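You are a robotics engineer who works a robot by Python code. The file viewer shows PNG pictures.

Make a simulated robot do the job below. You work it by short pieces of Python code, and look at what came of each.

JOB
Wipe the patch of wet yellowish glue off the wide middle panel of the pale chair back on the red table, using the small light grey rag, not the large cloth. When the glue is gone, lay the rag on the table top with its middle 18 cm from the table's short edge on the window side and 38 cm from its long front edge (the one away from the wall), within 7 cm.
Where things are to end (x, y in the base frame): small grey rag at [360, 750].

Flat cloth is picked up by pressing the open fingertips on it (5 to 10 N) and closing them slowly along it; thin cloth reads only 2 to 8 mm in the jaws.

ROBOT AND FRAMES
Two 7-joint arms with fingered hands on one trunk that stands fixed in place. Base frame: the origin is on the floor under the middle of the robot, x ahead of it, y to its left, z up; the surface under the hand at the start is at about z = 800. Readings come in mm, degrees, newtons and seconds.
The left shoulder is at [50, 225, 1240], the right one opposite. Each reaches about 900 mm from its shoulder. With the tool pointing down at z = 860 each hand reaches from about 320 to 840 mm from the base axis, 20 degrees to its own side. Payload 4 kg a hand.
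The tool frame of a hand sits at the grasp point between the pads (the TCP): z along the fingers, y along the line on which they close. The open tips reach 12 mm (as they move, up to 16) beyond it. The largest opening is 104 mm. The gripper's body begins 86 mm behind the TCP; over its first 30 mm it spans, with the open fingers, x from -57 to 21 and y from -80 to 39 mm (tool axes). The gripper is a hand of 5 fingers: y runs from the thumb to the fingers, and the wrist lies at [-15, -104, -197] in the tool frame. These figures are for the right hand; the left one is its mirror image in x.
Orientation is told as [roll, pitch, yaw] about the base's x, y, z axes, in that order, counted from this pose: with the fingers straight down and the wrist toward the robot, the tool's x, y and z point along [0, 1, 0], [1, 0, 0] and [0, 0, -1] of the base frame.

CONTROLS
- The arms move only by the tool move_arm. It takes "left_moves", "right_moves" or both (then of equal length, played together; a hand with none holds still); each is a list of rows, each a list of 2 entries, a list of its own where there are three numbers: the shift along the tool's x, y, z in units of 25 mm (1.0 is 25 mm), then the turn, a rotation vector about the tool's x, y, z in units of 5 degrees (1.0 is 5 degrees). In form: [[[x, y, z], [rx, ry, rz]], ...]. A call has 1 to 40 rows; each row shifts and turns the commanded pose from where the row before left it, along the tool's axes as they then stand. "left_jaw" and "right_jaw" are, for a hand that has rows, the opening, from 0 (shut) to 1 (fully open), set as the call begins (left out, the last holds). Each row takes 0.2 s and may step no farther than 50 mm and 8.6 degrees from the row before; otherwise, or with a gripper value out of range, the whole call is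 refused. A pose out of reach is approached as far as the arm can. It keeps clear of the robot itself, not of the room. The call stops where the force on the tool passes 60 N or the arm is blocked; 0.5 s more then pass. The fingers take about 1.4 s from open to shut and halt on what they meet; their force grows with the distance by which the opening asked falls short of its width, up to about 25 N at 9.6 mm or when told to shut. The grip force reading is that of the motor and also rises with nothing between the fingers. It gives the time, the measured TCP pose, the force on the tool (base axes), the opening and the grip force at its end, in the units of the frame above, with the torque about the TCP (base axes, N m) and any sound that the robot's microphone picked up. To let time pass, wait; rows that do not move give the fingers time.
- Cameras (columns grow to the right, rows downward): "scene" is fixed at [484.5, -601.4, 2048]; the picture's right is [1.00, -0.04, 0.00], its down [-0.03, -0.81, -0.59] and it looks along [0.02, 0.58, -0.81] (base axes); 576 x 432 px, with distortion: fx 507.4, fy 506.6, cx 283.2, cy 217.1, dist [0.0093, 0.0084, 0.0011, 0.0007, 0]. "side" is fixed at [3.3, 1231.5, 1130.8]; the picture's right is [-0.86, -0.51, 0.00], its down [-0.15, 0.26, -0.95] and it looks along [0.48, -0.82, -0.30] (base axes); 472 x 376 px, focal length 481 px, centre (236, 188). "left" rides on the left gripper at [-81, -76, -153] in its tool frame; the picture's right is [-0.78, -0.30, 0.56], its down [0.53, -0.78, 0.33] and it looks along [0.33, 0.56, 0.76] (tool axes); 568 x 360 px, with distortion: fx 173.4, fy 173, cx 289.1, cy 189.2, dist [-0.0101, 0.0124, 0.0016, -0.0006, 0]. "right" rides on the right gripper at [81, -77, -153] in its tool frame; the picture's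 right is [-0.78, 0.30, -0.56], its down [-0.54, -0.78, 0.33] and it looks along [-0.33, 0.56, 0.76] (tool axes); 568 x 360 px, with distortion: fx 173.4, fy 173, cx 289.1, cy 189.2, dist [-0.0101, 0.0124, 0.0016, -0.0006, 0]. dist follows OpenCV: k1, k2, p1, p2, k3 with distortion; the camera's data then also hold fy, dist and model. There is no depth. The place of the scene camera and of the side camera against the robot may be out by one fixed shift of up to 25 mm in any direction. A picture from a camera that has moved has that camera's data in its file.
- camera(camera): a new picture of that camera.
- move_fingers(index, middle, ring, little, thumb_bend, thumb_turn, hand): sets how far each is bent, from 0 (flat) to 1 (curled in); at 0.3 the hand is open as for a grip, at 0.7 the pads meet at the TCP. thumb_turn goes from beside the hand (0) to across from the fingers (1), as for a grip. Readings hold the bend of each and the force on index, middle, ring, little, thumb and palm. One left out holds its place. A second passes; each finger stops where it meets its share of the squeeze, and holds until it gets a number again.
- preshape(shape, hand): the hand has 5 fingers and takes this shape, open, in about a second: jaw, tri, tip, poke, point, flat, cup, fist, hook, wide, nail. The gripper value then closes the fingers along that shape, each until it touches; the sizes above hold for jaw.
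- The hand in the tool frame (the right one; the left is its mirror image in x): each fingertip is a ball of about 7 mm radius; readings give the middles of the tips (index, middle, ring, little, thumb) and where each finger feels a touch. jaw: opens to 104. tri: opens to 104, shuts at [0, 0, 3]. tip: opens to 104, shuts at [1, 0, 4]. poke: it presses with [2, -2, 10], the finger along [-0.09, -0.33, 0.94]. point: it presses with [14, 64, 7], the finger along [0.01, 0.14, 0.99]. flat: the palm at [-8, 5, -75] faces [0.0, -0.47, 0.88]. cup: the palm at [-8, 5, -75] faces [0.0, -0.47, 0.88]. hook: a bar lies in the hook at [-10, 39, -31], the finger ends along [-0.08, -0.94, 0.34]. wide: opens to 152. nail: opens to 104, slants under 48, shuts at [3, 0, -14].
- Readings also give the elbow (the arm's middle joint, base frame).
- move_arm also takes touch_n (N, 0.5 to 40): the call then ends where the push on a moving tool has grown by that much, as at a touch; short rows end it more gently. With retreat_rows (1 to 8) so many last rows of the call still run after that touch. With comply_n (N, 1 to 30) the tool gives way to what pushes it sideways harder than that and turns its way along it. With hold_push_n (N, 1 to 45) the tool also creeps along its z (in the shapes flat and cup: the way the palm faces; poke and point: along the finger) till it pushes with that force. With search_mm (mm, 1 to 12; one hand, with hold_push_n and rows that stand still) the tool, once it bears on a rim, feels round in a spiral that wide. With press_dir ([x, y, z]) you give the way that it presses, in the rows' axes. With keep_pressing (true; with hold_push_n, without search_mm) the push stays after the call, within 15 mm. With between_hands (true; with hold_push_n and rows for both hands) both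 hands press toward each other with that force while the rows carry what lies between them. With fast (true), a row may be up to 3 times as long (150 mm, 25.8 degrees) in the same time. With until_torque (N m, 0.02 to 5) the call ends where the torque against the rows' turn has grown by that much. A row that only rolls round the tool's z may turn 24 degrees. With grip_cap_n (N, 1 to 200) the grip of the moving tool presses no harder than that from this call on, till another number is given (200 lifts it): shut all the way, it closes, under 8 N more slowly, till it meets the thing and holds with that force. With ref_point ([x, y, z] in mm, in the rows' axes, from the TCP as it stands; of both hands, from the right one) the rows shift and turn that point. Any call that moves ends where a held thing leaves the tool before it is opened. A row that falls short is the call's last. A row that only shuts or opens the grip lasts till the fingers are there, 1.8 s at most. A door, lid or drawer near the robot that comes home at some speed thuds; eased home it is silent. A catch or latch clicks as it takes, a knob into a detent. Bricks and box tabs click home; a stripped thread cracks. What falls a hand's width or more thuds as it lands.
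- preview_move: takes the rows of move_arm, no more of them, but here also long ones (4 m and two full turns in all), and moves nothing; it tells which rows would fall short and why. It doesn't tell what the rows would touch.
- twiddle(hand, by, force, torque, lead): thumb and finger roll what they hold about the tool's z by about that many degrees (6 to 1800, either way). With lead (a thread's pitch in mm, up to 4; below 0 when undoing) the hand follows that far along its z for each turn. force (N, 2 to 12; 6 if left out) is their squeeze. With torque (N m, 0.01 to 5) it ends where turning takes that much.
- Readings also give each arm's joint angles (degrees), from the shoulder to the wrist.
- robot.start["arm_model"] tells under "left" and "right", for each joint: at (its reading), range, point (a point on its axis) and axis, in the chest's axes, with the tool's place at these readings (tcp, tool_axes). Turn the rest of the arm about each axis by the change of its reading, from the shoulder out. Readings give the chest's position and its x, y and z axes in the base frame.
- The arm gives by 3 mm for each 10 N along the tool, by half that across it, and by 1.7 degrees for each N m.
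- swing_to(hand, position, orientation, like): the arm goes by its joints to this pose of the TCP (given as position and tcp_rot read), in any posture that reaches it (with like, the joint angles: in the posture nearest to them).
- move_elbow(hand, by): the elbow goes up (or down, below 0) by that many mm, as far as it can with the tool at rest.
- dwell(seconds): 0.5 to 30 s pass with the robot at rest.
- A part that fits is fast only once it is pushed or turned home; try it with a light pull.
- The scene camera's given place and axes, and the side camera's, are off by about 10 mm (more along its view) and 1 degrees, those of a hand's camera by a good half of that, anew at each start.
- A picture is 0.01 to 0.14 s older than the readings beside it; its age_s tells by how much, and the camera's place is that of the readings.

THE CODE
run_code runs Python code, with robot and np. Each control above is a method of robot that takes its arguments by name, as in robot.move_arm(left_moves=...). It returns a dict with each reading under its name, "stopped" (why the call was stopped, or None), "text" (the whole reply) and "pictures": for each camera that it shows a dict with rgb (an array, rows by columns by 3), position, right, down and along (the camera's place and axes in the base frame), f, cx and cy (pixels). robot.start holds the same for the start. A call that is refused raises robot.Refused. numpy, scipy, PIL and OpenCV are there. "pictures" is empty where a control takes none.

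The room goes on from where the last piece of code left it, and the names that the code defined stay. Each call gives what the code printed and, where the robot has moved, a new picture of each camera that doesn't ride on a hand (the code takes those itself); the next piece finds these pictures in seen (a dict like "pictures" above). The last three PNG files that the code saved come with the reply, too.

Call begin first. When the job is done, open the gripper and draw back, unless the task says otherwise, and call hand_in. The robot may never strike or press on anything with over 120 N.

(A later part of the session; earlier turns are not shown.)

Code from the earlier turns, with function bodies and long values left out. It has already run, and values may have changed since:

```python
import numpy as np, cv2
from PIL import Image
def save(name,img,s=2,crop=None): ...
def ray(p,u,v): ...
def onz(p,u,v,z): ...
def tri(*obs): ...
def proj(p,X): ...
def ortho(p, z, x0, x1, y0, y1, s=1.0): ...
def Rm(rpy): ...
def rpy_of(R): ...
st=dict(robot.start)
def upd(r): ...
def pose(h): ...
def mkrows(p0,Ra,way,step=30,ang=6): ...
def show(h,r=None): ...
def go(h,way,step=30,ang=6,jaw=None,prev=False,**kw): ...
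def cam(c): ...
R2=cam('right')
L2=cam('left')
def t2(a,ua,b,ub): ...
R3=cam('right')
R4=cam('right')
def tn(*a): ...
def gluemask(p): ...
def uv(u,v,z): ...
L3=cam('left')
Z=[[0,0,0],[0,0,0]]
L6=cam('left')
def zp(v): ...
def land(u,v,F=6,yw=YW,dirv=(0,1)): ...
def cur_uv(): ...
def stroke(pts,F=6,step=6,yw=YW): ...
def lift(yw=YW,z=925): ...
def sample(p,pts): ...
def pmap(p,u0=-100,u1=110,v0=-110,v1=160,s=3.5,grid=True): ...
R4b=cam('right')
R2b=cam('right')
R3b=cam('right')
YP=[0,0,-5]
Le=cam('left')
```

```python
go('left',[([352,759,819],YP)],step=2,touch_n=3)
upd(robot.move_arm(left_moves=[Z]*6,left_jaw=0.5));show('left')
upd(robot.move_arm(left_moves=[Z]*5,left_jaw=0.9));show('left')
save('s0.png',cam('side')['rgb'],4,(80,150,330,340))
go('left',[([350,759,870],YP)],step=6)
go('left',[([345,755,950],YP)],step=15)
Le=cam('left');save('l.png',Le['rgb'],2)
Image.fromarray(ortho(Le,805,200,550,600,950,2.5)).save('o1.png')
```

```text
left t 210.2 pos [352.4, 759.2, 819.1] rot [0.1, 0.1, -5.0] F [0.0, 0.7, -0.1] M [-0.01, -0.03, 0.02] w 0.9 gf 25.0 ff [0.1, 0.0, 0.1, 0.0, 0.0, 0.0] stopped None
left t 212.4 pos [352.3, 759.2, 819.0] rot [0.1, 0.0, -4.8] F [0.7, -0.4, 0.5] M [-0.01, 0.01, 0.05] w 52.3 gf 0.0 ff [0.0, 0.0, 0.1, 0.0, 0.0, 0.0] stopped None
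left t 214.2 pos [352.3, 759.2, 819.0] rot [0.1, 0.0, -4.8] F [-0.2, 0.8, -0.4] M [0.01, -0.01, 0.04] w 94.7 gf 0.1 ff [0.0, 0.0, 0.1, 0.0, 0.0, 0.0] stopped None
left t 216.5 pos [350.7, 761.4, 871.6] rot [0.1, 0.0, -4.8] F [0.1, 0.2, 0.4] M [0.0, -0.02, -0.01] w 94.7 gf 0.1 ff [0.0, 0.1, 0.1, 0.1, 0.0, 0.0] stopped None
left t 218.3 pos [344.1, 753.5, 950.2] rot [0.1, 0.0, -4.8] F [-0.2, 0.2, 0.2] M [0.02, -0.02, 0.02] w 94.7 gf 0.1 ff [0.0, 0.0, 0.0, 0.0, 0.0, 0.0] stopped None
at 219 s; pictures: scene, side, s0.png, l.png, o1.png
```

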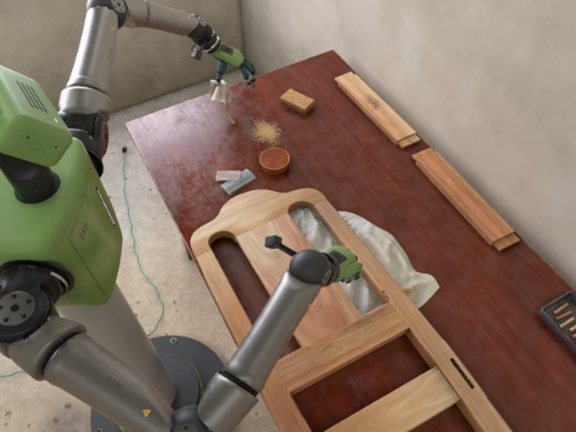

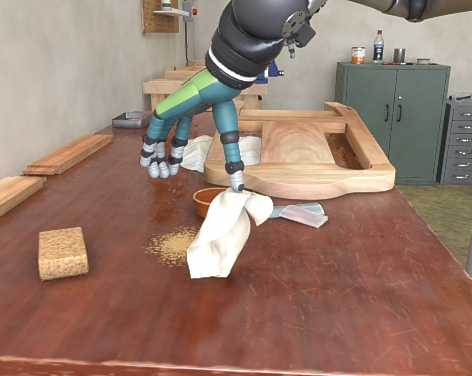

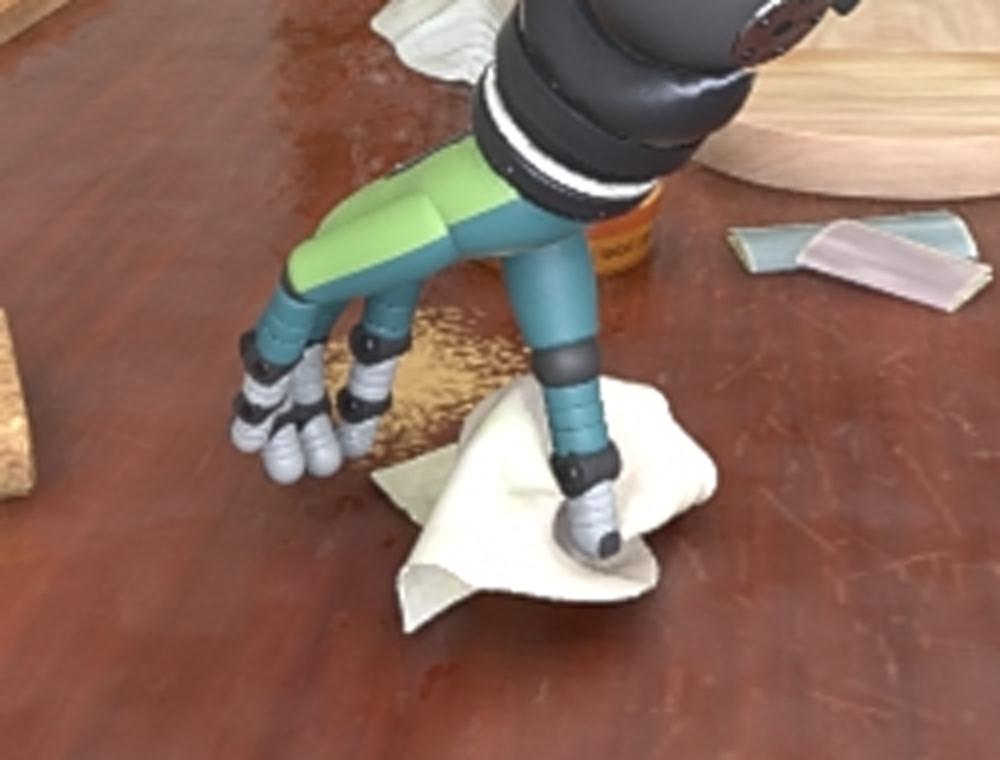

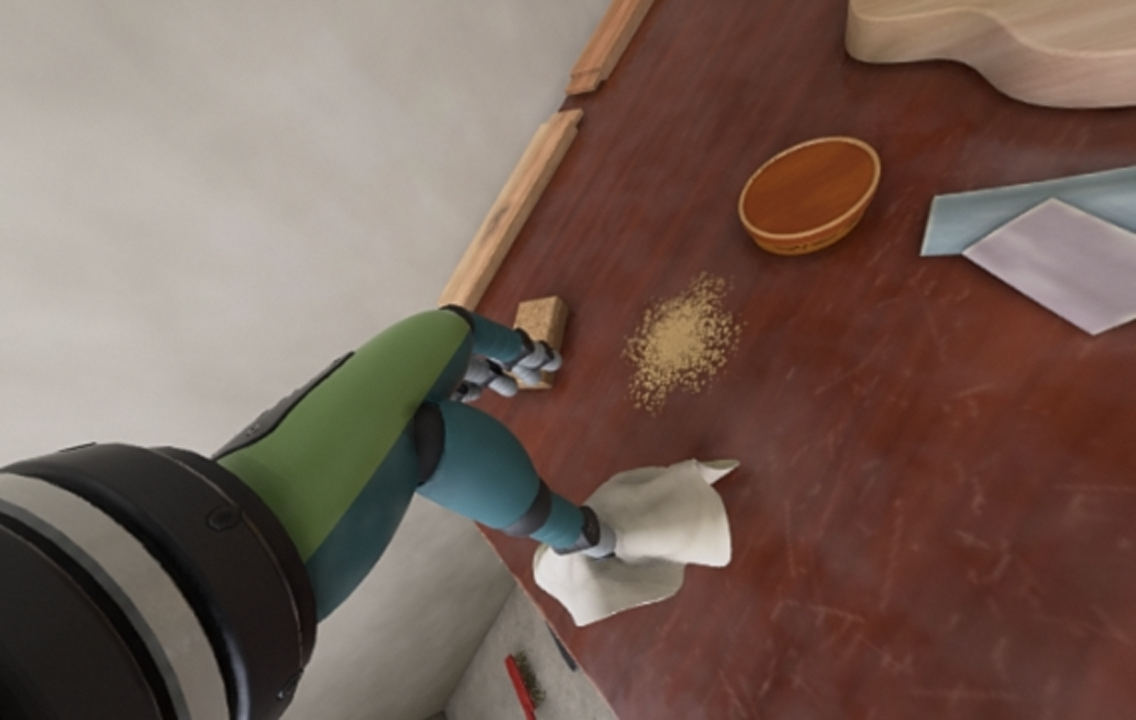

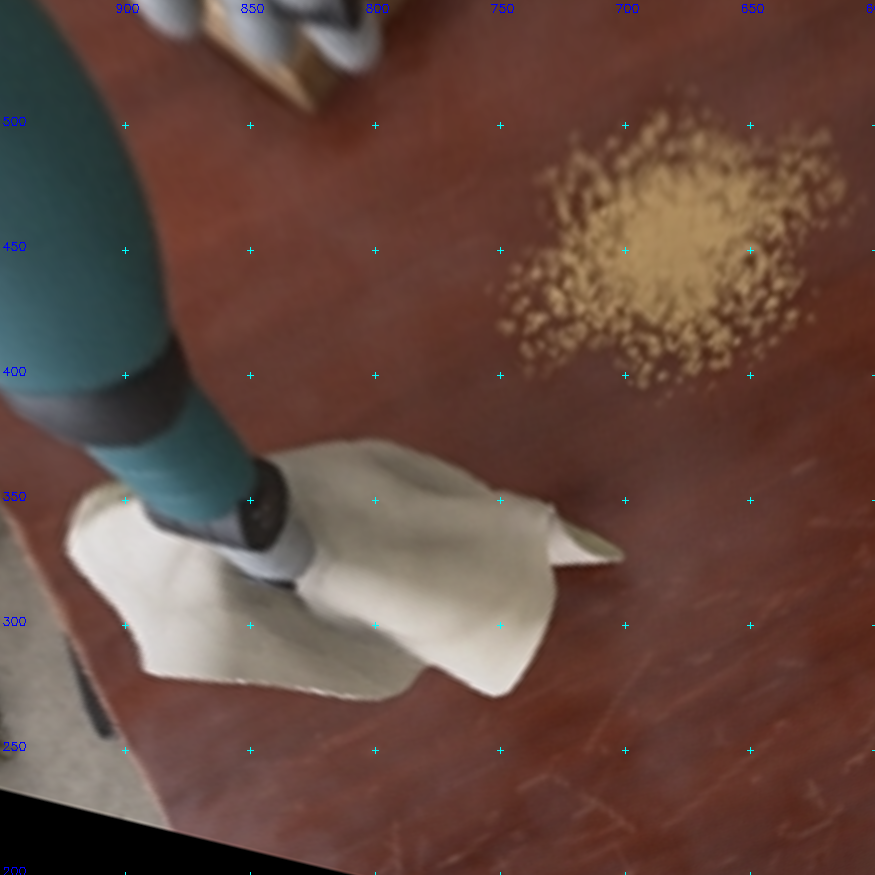

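```python
save('s0.png',cam('side')['rgb'],7,(170,160,300,290))
save('l0.png',Le['rgb'],8,(250,215,380,325))
print(st['left_fingertips'],st['left_finger forces'],st['left_bend'])
r=upd(robot.dwell(seconds=2));print(r['text'])
save('s1.png',cam('side')['rgb'],7,(170,160,300,290))
```

```text
[[-5.6, 53.8, 4.6], [11.7, 54.4, 4.2], [28.8, 53.4, 0.1], [43.3, 54.4, -17.0], [-0.4, -54.4, 2.9]] [0.0, 0.0, 0.0, 0.0, 0.0, 0.0] [0.33, 0.34, 0.34, 0.34, 0.34, 0.98]
t: 221.0
left_position: [344.0, 753.7, 949.7]
left_tcp_rot: [0.1, 0.0, -4.8]
left_force: [-0.6, 0.0, -0.4]
left_mean force: [0.18, 0.05, -0.05]
left_moment: [-0.01, -0.05, 0.01]
left_width: 94.7
left_gripper_force: 0.0
left_shape: jaw
left_bend: [0.33, 0.34, 0.34, 0.34, 0.34, 0.98]
left_finger forces: [0.1, 0.0, 0.0, 0.0, 0.0, 0.0]
left_fingertips: [[-5.6, 53.8, 4.6], [11.7, 54.4, 4.2], [28.8, 53.4, 0.1], [43.3, 54.4, -17.0], [-0.4, -54.4, 2.9]]
left_joint angles: [-6.5, 108.3, -50.1, 66.3, 8.5, 40.0, 91.0]
left_elbow: [74.8, 564.2, 1333.9]
right_position: [596.3, -59.0, 1061.7]
right_tcp_rot: [-0.2, -0.1, 50.2]
right_force: [-1.0, 0.0, -0.2]
right_mean force: [0.03, 0.0, 0.2]
right_moment: [0.01, -0.01, 0.01]
right_width: 0.0
right_gripper_force: 0.0
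right_shape: poke
right_bend: [0.71, 0.93, 0.95, 0.96, 1.0, 1.0]
right_finger forces: [0.1, 0.0, 0.0, 0.0, 0.0, 0.0]
right_fingertips: [[2.1, 0.3, 3.4], [-9.0, -3.7, -47.1], [-25.6, -7.3, -55.9], [-36.5, -9.5, -62.7], [6.0, -3.8, -40.8]]
right_joint angles: [81.0, 35.0, -74.4, 93.3, 78.6, -63.8, 7.0]
right_elbow: [345.6, -410.0, 1197.6]
chest position: [-0.2, -0.2, 1240.7]
chest axes: [[1.0, 0.0, 0.0], [0.0, 1.0, 0.0], [0.0, 0.0, 1.0]]
at 221 s; pictures: scene, side, s0.png, l0.png, s1.png
```

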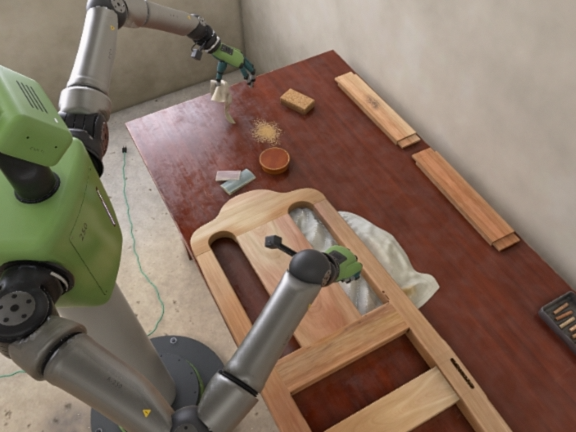

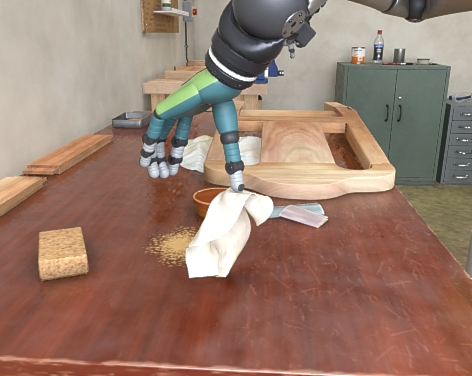

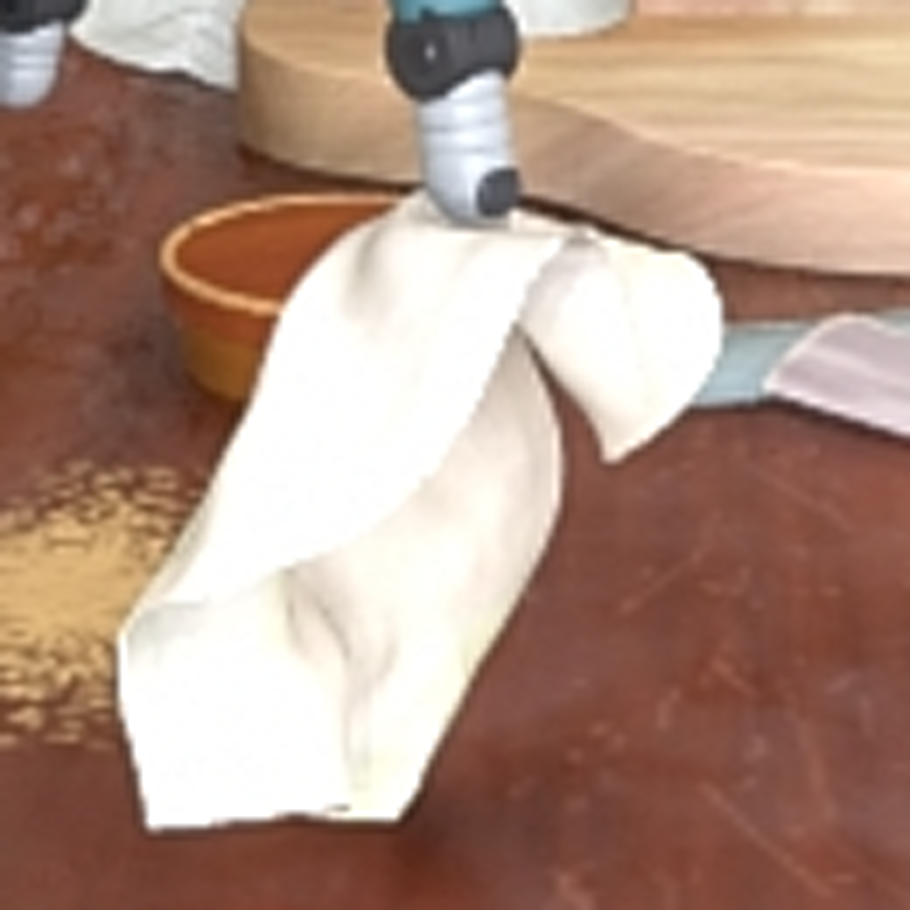

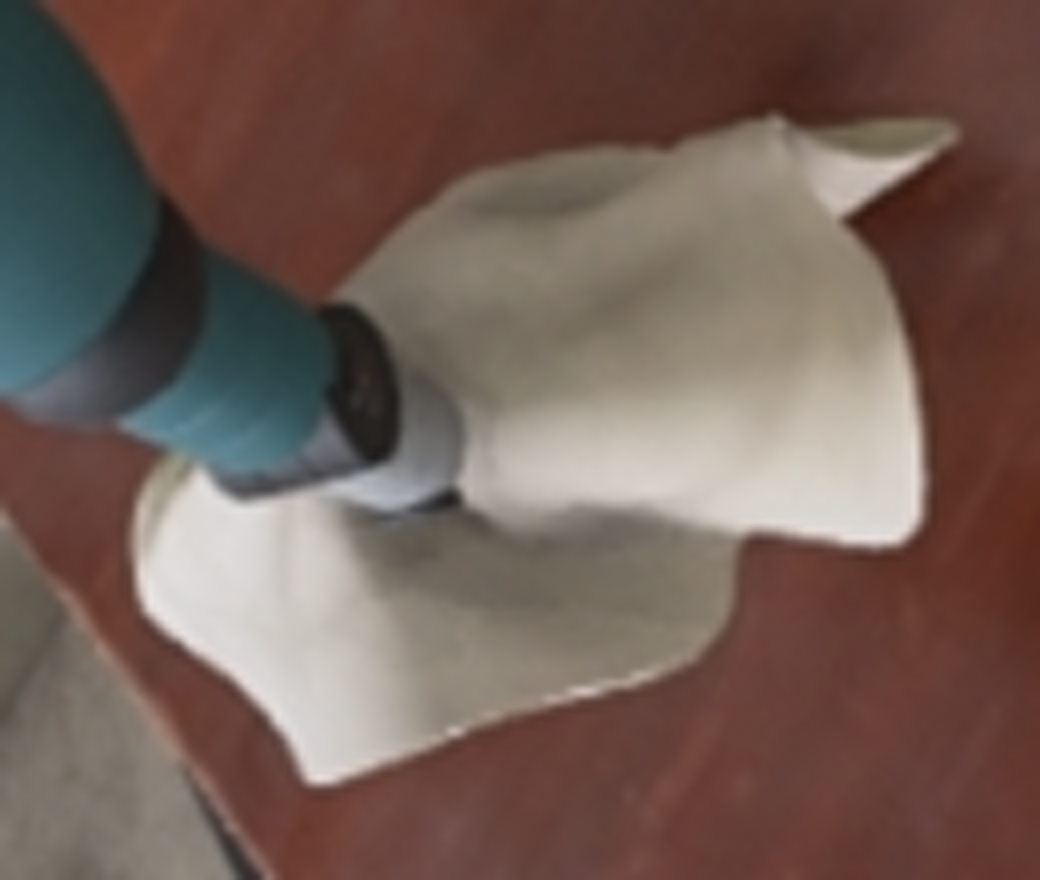

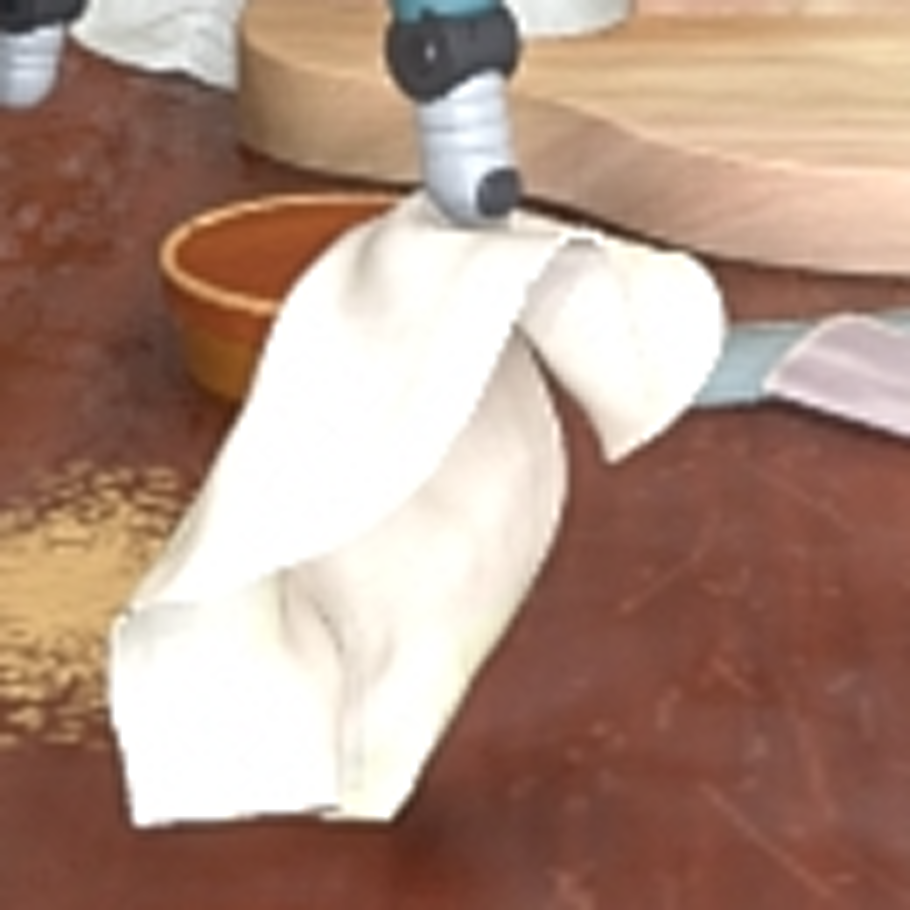

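```python
YT=[0,14,-3]
go('left',[([390,765,950],YP),([385,765,915],YP),([345,765,850],YT),([335,765,820],YT)],prev=True)
go('left',[([385,765,950],YP)],step=8,jaw=0.55)
go('left',[([385,765,920],YP),([345,765,850],YT),([338,765,835],YT)],step=5,ang=2,touch_n=4)
print(st['left_fingertips'],st['left_bend'],st['left_elbow'])
save('s0.png',cam('side')['rgb'],4,(80,150,330,340))
Le=cam('left');save('l.png',Le['rgb'],2)
```

```text
every row is in reach
left fingertips at the last pose, as now bent (base frame): [[386.0, 755.0, 802.0], [387.0, 772.0, 802.0], [389.0, 789.0, 806.0], [394.0, 804.0, 822.0], [281.0, 767.0, 830.0]]
left t 222.7 pos [384.8, 764.4, 946.3] rot [0.0, 0.1, -5.3] F [-0.5, -0.5, -0.8] M [0.0, -0.04, -0.02] w 57.2 gf 0.0 ff [0.0, 0.0, 0.1, 0.0, 0.0, 0.0] stopped None
left t 229.5 pos [338.6, 764.2, 837.0] rot [-0.1, 14.2, -3.0] F [1.2, -0.2, 0.3] M [-0.03, -0.01, -0.02] w 57.6 gf 0.0 ff [0.0, 0.0, 0.0, 0.0, 0.0, 0.1] stopped None
[[-6.1, 36.1, 4.0], [11.3, 34.9, 3.6], [26.9, 36.6, -0.6], [43.7, 37.5, -12.0], [0.4, -36.5, 2.1]] [0.48, 0.48, 0.48, 0.48, 0.47, 1.0] [69.1, 570.5, 1183.9]
at 230 s; pictures: scene, side, s0.png, l.png
```

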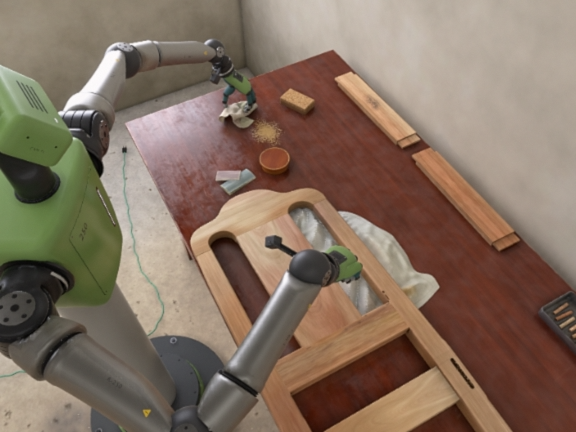

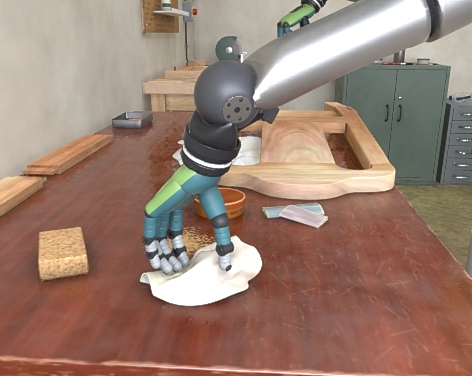

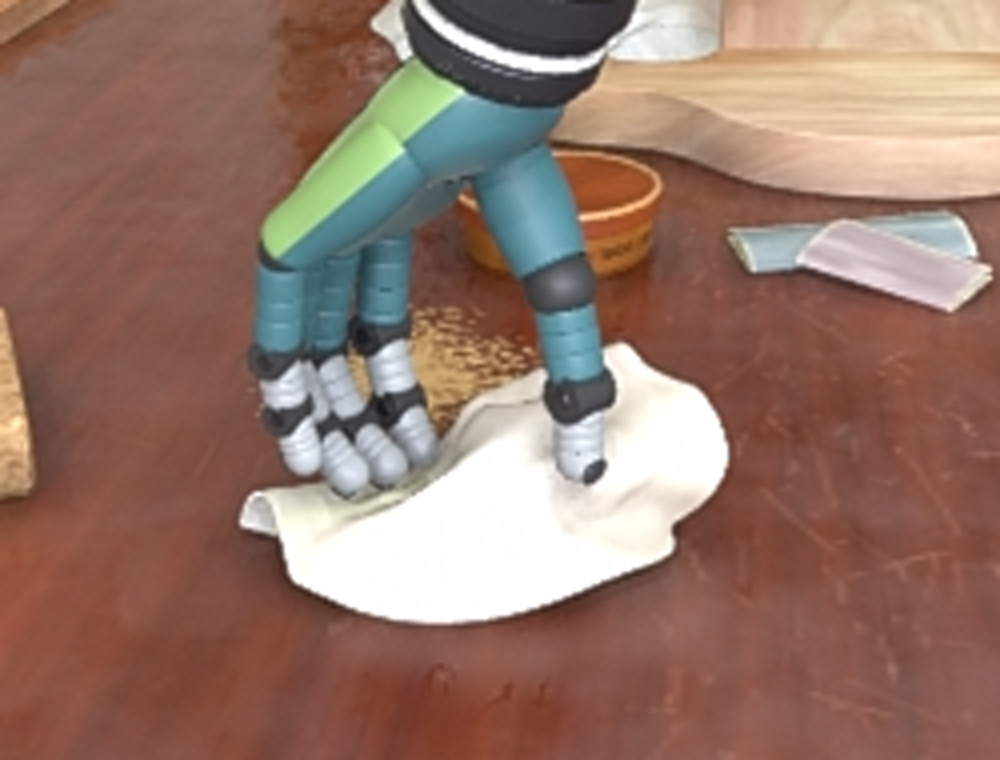

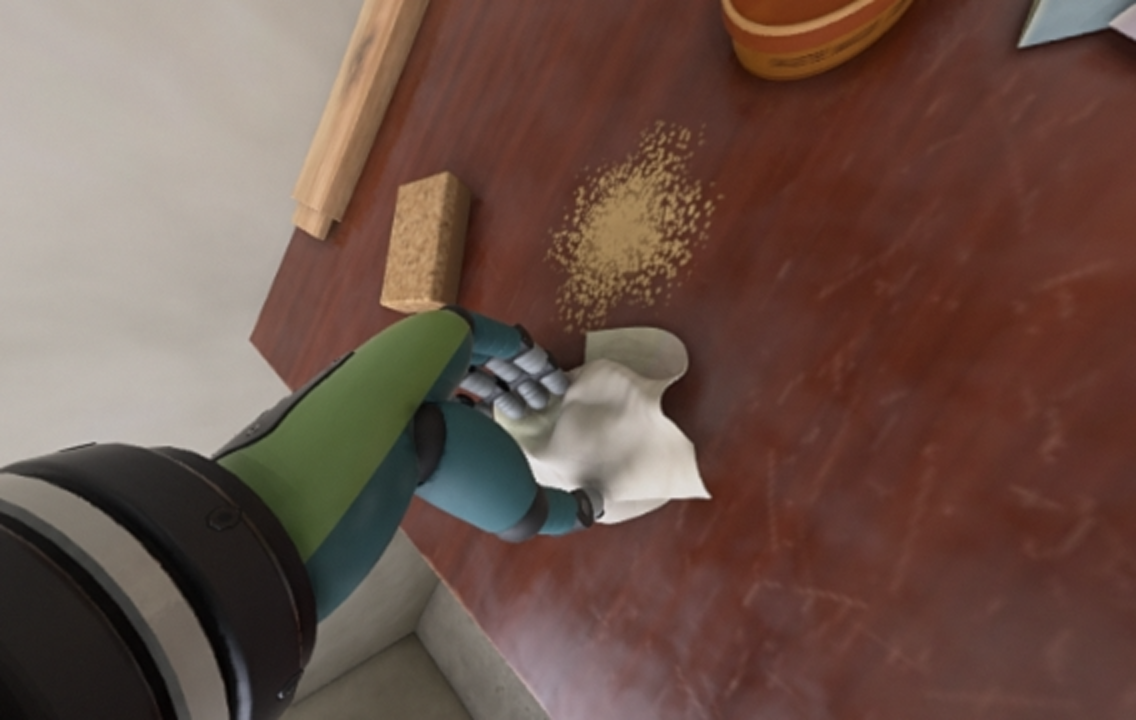

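```python
upd(robot.move_fingers(hand='left',index=0.57,middle=0.57,ring=0.57));print(st['left_fingertips'])
go('left',[([345,762,826],YT)],step=3,touch_n=4)
go('left',[([345,762,808],YT)],step=2,touch_n=4)
upd(robot.move_arm(left_moves=[Z]*5,hold_push_n=7));show('left')
save('s0.png',cam('side')['rgb'],4,(80,150,330,340))
for b in (0.35,0.2,0.05):
    upd(robot.move_fingers(hand='left',thumb_bend=b));show('left');print(st['left_fingertips'])
save('s1.png',cam('side')['rgb'],4,(80,150,330,340))
Le=cam('left');save('l.png',Le['rgb'],2)
```

```text
[[-5.8, 26.0, 3.4], [9.9, 26.7, 4.0], [27.3, 26.1, -0.5], [43.7, 37.5, -12.0], [0.4, -36.5, 2.1]]
left t 231.7 pos [344.8, 763.2, 826.1] rot [-0.1, 13.8, -2.9] F [-0.1, -0.6, -0.7] M [0.01, 0.03, -0.01] w 47.9 gf 0.1 ff [0.0, 0.0, 0.1, 0.1, 0.0, 0.1] stopped None
left t 233.6 pos [345.1, 762.4, 819.3] rot [-0.1, 13.7, -2.9] F [0.5, 0.2, 1.7] M [0.01, -0.04, 0.0] w 47.4 gf 0.1 ff [0.1, 0.1, 0.1, 0.1, 0.0, 0.1] stopped stopped in row 7 (left hand): the force on the tool changed by as much as was asked; the commanded pose now lies on the row's line, as far along as the tool got
left t 234.7 pos [345.8, 762.1, 820.3] rot [-0.2, 13.3, -2.9] F [1.6, -0.7, 6.3] M [-0.06, -0.18, -0.02] w 47.0 gf 0.1 ff [0.0, 0.0, 0.1, 0.0, 0.0, 0.0] stopped None
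left t 235.6 pos [345.8, 762.1, 820.2] rot [-0.2, 13.3, -2.9] F [1.2, -1.1, 5.9] M [-0.04, -0.17, -0.02] w 63.1 gf 0.1 ff [0.0, 0.1, 0.0, 0.0, 0.0, 0.0] stopped None
[[-6.1, 25.3, 3.9], [10.2, 24.3, 4.2], [27.3, 26.1, -0.5], [43.7, 37.5, -12.0], [2.9, -52.4, 2.9]]
left t 236.9 pos [345.1, 763.2, 818.6] rot [-0.2, 13.3, -2.9] F [1.8, -0.1, 6.1] M [-0.02, -0.17, 0.03] w 71.5 gf 0.1 ff [0.0, 0.0, 0.0, 0.0, 0.0, 0.0] stopped None
[[-6.9, 23.3, 4.4], [10.2, 24.3, 4.2], [27.3, 26.1, -0.5], [43.7, 37.5, -12.0], [5.5, -62.9, 0.1]]
left t 237.8 pos [346.3, 762.9, 817.5] rot [-0.1, 13.5, -2.8] F [1.4, -0.3, 4.3] M [-0.06, -0.11, -0.03] w 74.6 gf 0.0 ff [0.0, 0.0, 0.0, 0.1, 0.1, 0.1] stopped None
[[-6.0, 19.6, 3.0], [11.8, 23.2, 3.2], [27.3, 26.1, -0.5], [43.7, 37.5, -12.0], [4.7, -67.3, -3.3]]
at 238 s; pictures: scene, side, s0.png, s1.png, l.png
```

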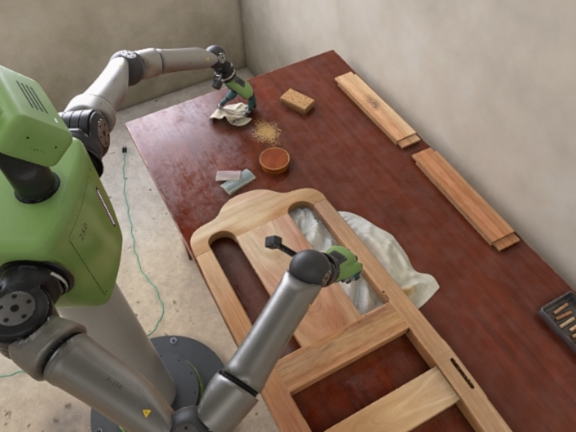

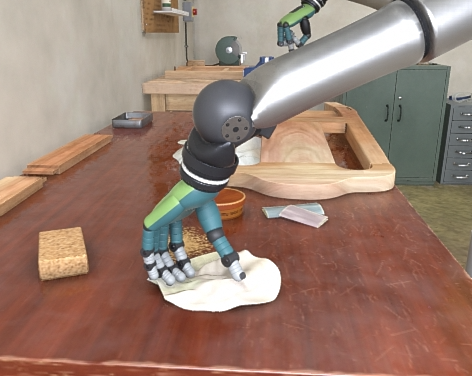

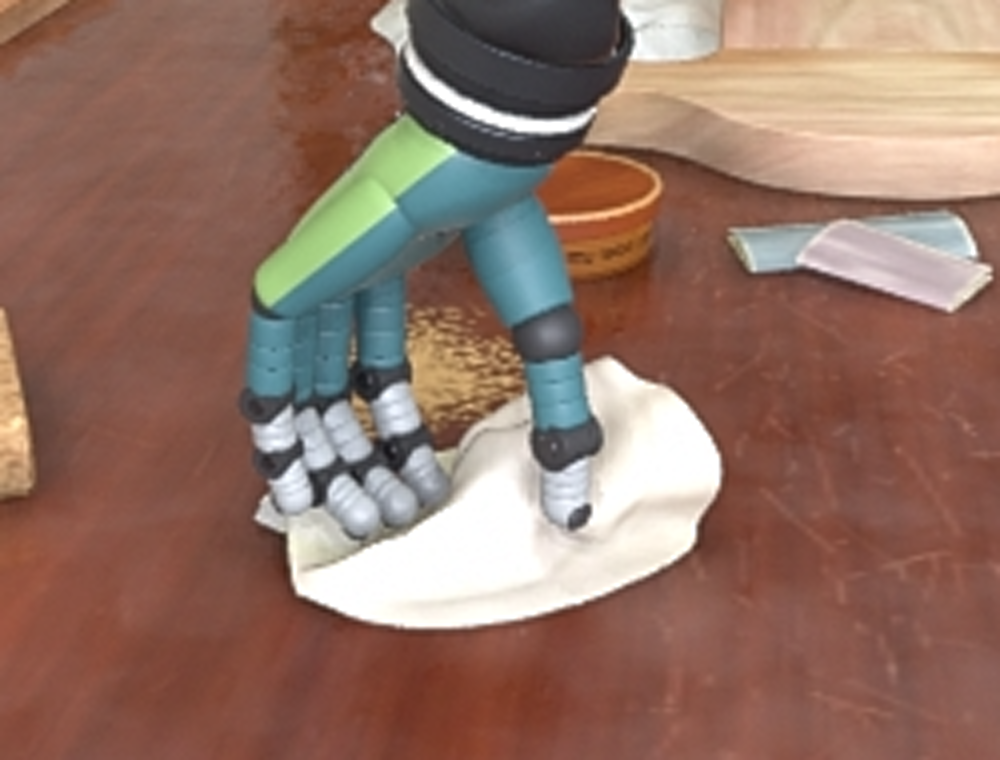

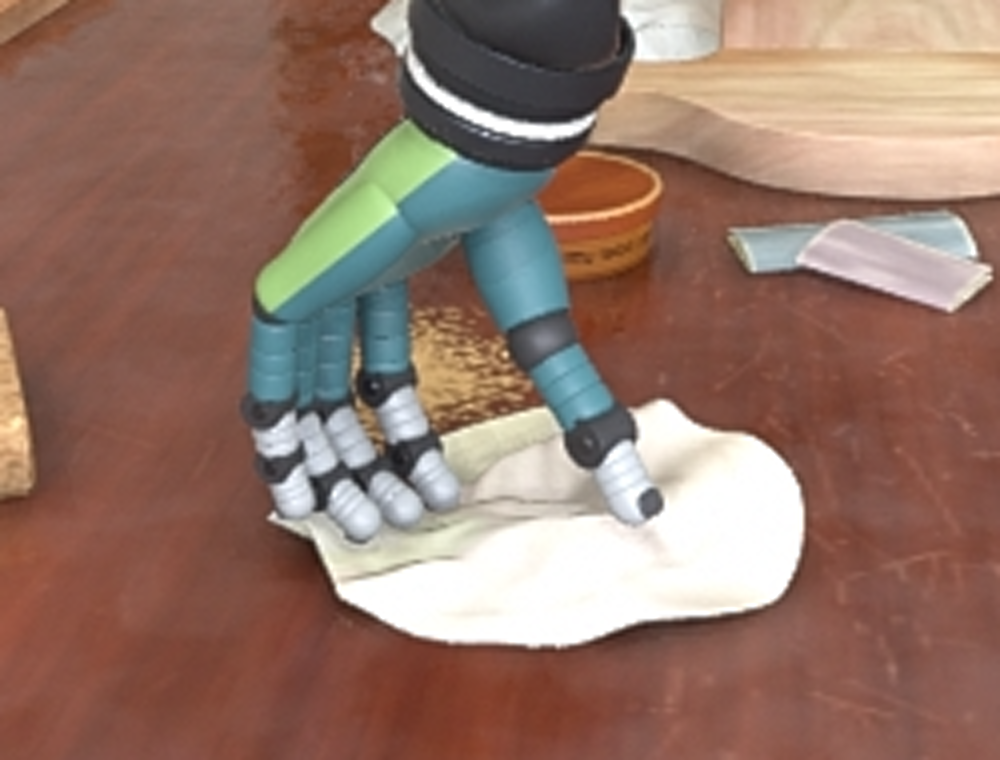

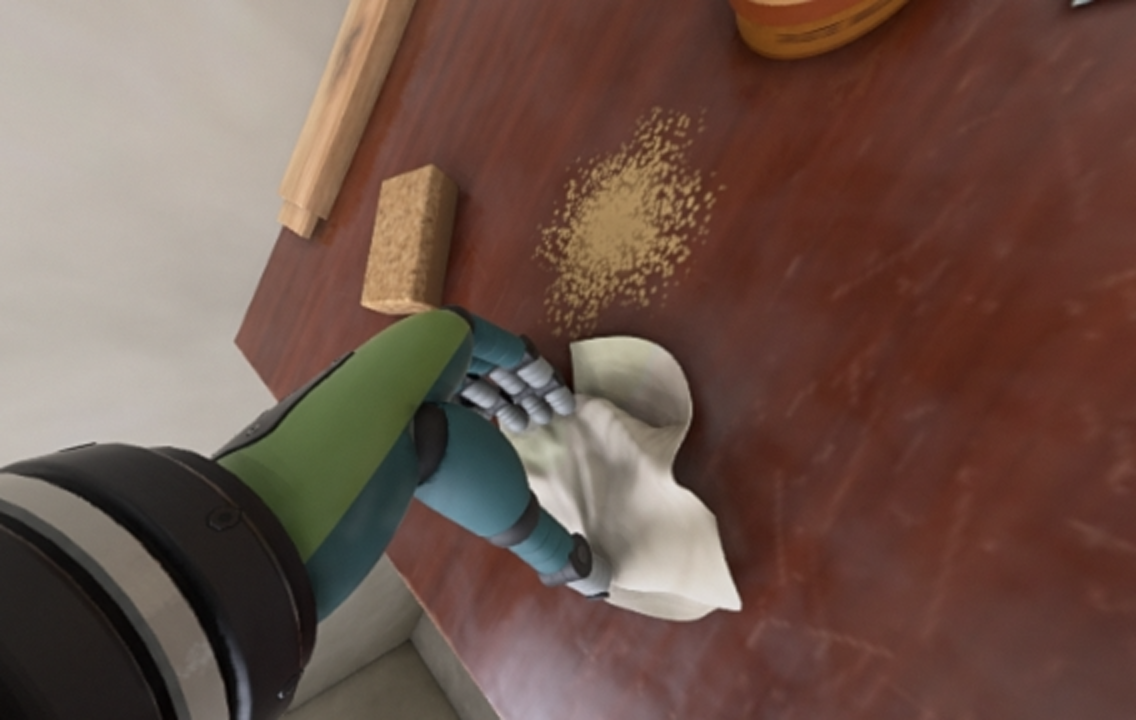

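```python
r=upd(robot.dwell(seconds=1));print(r['text'][:700])
save('s1.png',cam('side')['rgb'],10,(190,235,290,315))
Le=cam('left');save('l0.png',Le['rgb'],8,(240,190,380,325))
```

```text
t: 238.8
left_position: [346.4, 762.9, 817.5]
left_tcp_rot: [-0.1, 13.5, -2.8]
left_force: [1.4, -0.4, 3.9]
left_mean force: [1.55, -0.29, 3.9]
left_moment: [-0.02, -0.09, -0.02]
left_width: 74.6
left_gripper_force: 0.0
left_shape: fingers
left_bend: [0.6, 0.58, 0.56, 0.48, 0.07, 1.0]
left_finger forces: [0.1, 0.1, 0.1, 0.1, 0.0, 0.1]
left_fingertips: [[-6.0, 19.6, 3.0], [11.8, 23.2, 3.2], [27.3, 26.1, -0.5], [43.7, 37.5, -12.0], [4.7, -67.3, -3.3]]
left_joint angles: [4.3, 77.9, -24.6, 46.8, -64.2, 51.7, 125.2]
left_elbow: [74.4, 564.1, 1160.2]
right_position: [596.7, -61.3, 1061.4]
right_tcp_rot: [-0.2, -0.1, 50.2]
right_force: [0.0, 0.8, -0.3]
right_mean force: [-0.14, -0.19, 0.14]
right_
at 239 s; pictures: scene, side, s1.png, l0.png
```

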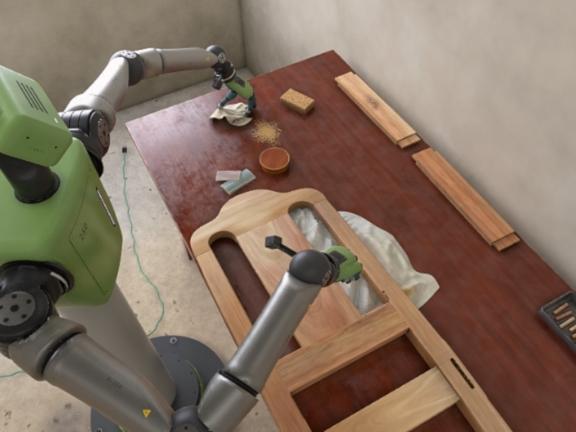

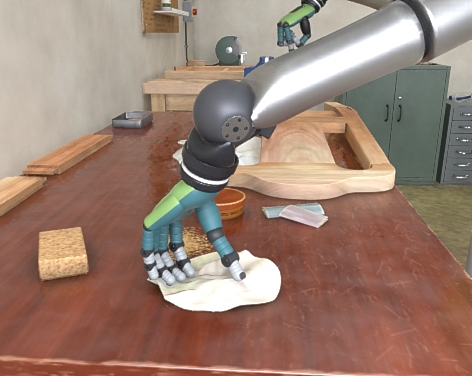

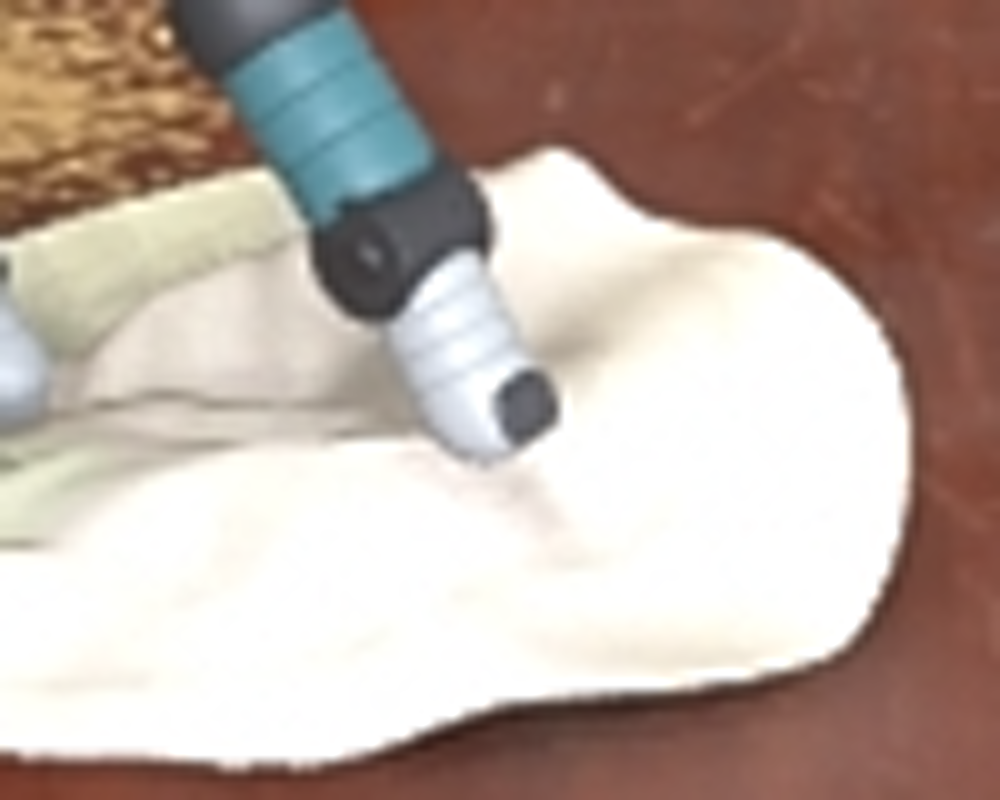

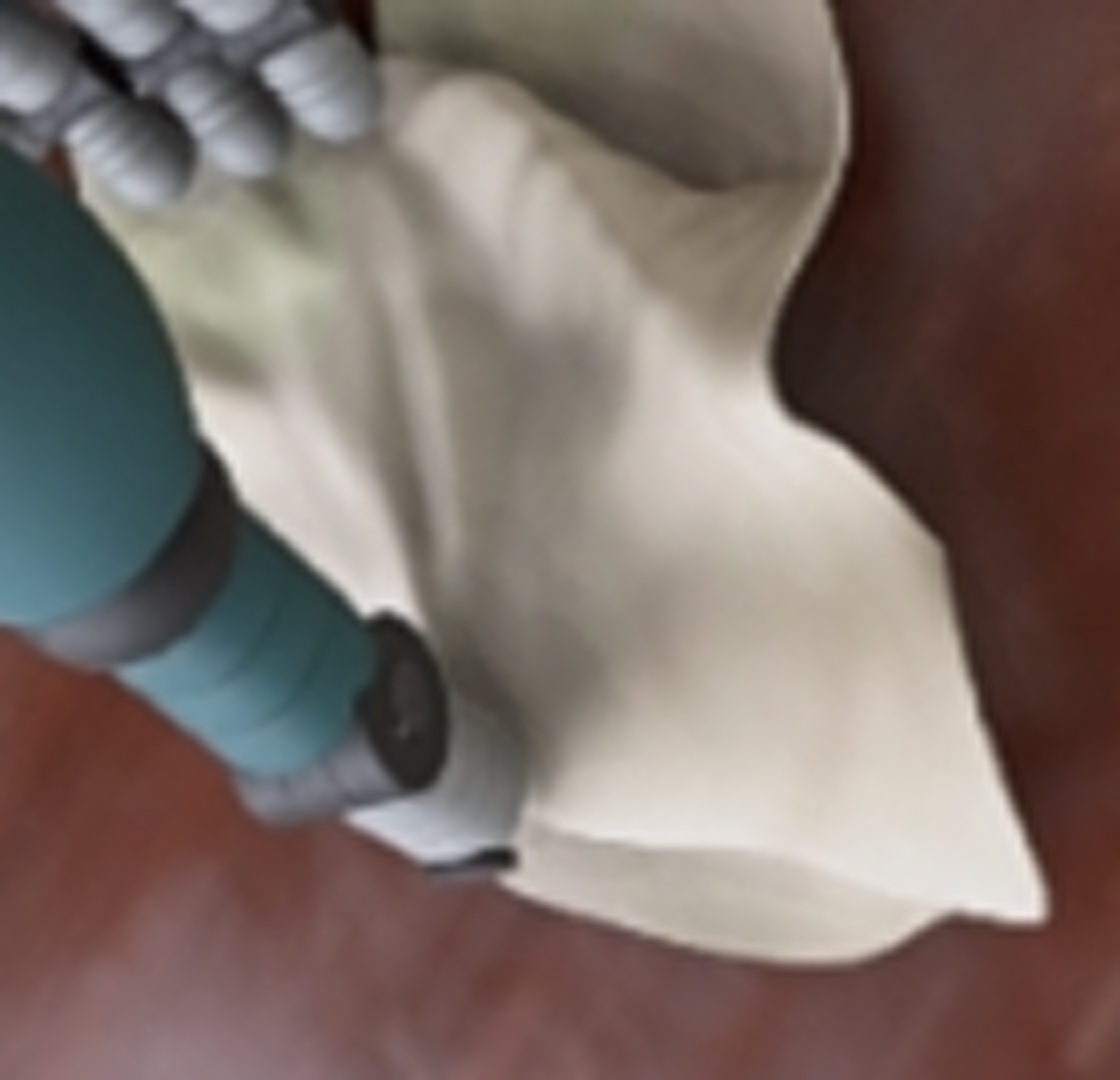

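```python
upd(robot.move_arm(left_moves=[Z]*6,hold_push_n=12));show('left');print(st['left_fingertips'])
upd(robot.move_arm(left_moves=[Z]*10,left_jaw=1.0,hold_push_n=12));show('left');print(st['left_fingertips'],st['left_bend'],st['left_shape'])
save('s1.png',cam('side')['rgb'],4,(80,150,330,340))
Le=cam('left');save('l.png',Le['rgb'],2)
```

```text
left t 240.2 pos [346.4, 763.2, 816.7] rot [-0.1, 13.0, -2.7] F [2.2, 0.4, 11.1] M [-0.05, -0.24, -0.01] w 74.1 gf 0.1 ff [0.0, 0.1, 0.1, 0.0, 0.0, 0.1] stopped None
[[-6.0, 19.6, 3.0], [11.4, 22.1, 2.3], [27.3, 26.1, -0.5], [43.7, 37.5, -12.0], [4.2, -69.1, -3.1]]
left t 244.7 pos [348.6, 764.4, 825.1] rot [0.2, 12.1, -2.7] F [2.2, -0.4, 11.9] M [0.09, -0.69, 0.02] w 101.4 gf 0.1 ff [0.0, 0.0, 0.1, 0.1, 0.0, 0.1] stopped None
[[-5.6, 57.5, 3.1], [11.4, 53.5, 4.8], [27.0, 58.2, -0.5], [41.9, 54.6, -18.2], [-0.4, -59.1, 2.3]] [0.31, 0.33, 0.3, 0.33, 0.3, 0.97] jaw
at 245 s; pictures: scene, side, s1.png, l.png
```

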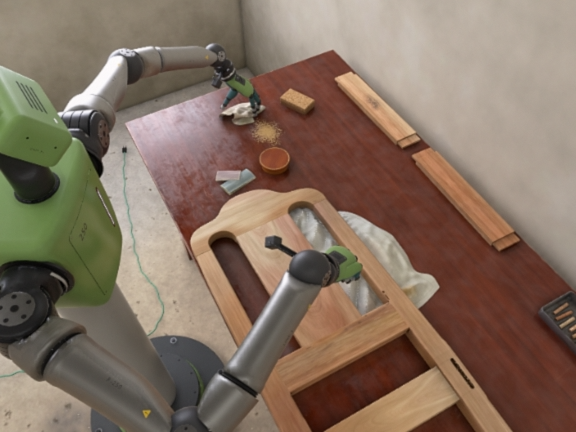

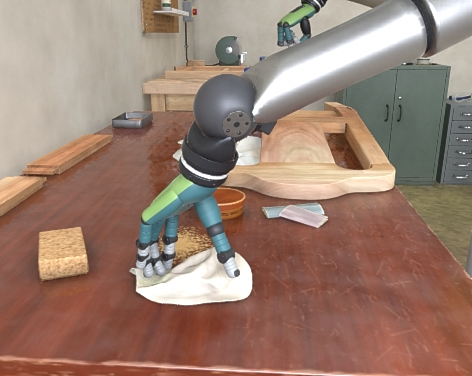

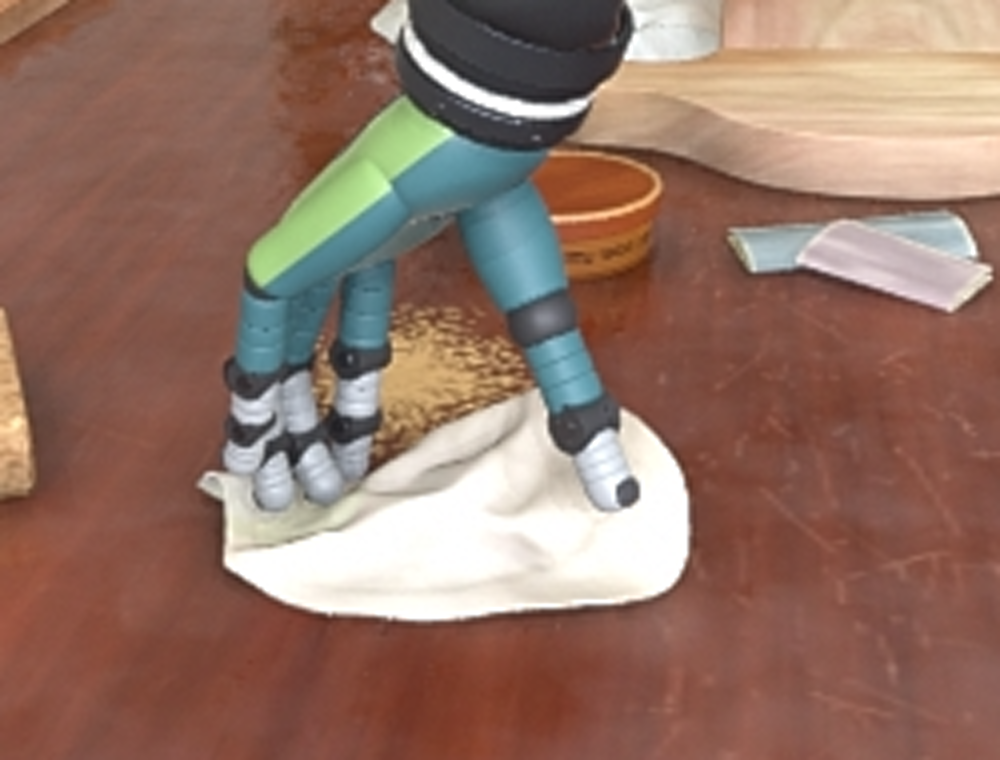

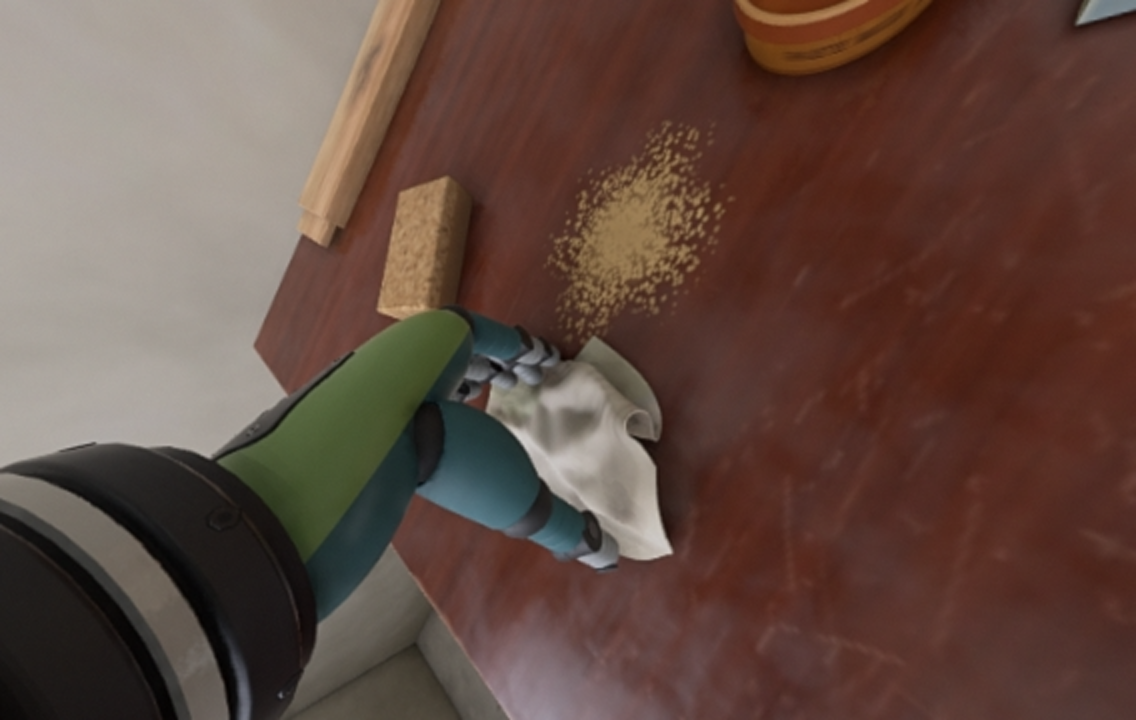

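```python
go('left',[([348,764,865],[0,12,-3])],step=5)
save('s1.png',cam('side')['rgb'],4,(80,150,330,340))
Le=cam('left');save('l.png',Le['rgb'],2)
```

```text
left t 246.7 pos [345.2, 762.3, 857.4] rot [0.0, 13.9, -3.5] F [-0.2, 0.7, 0.2] M [0.05, 0.0, 0.02] w 103.0 gf 0.0 ff [0.0, 0.1, 0.1, 0.0, 0.1, 0.1] stopped None
at 247 s; pictures: scene, side, s1.png, l.png
```

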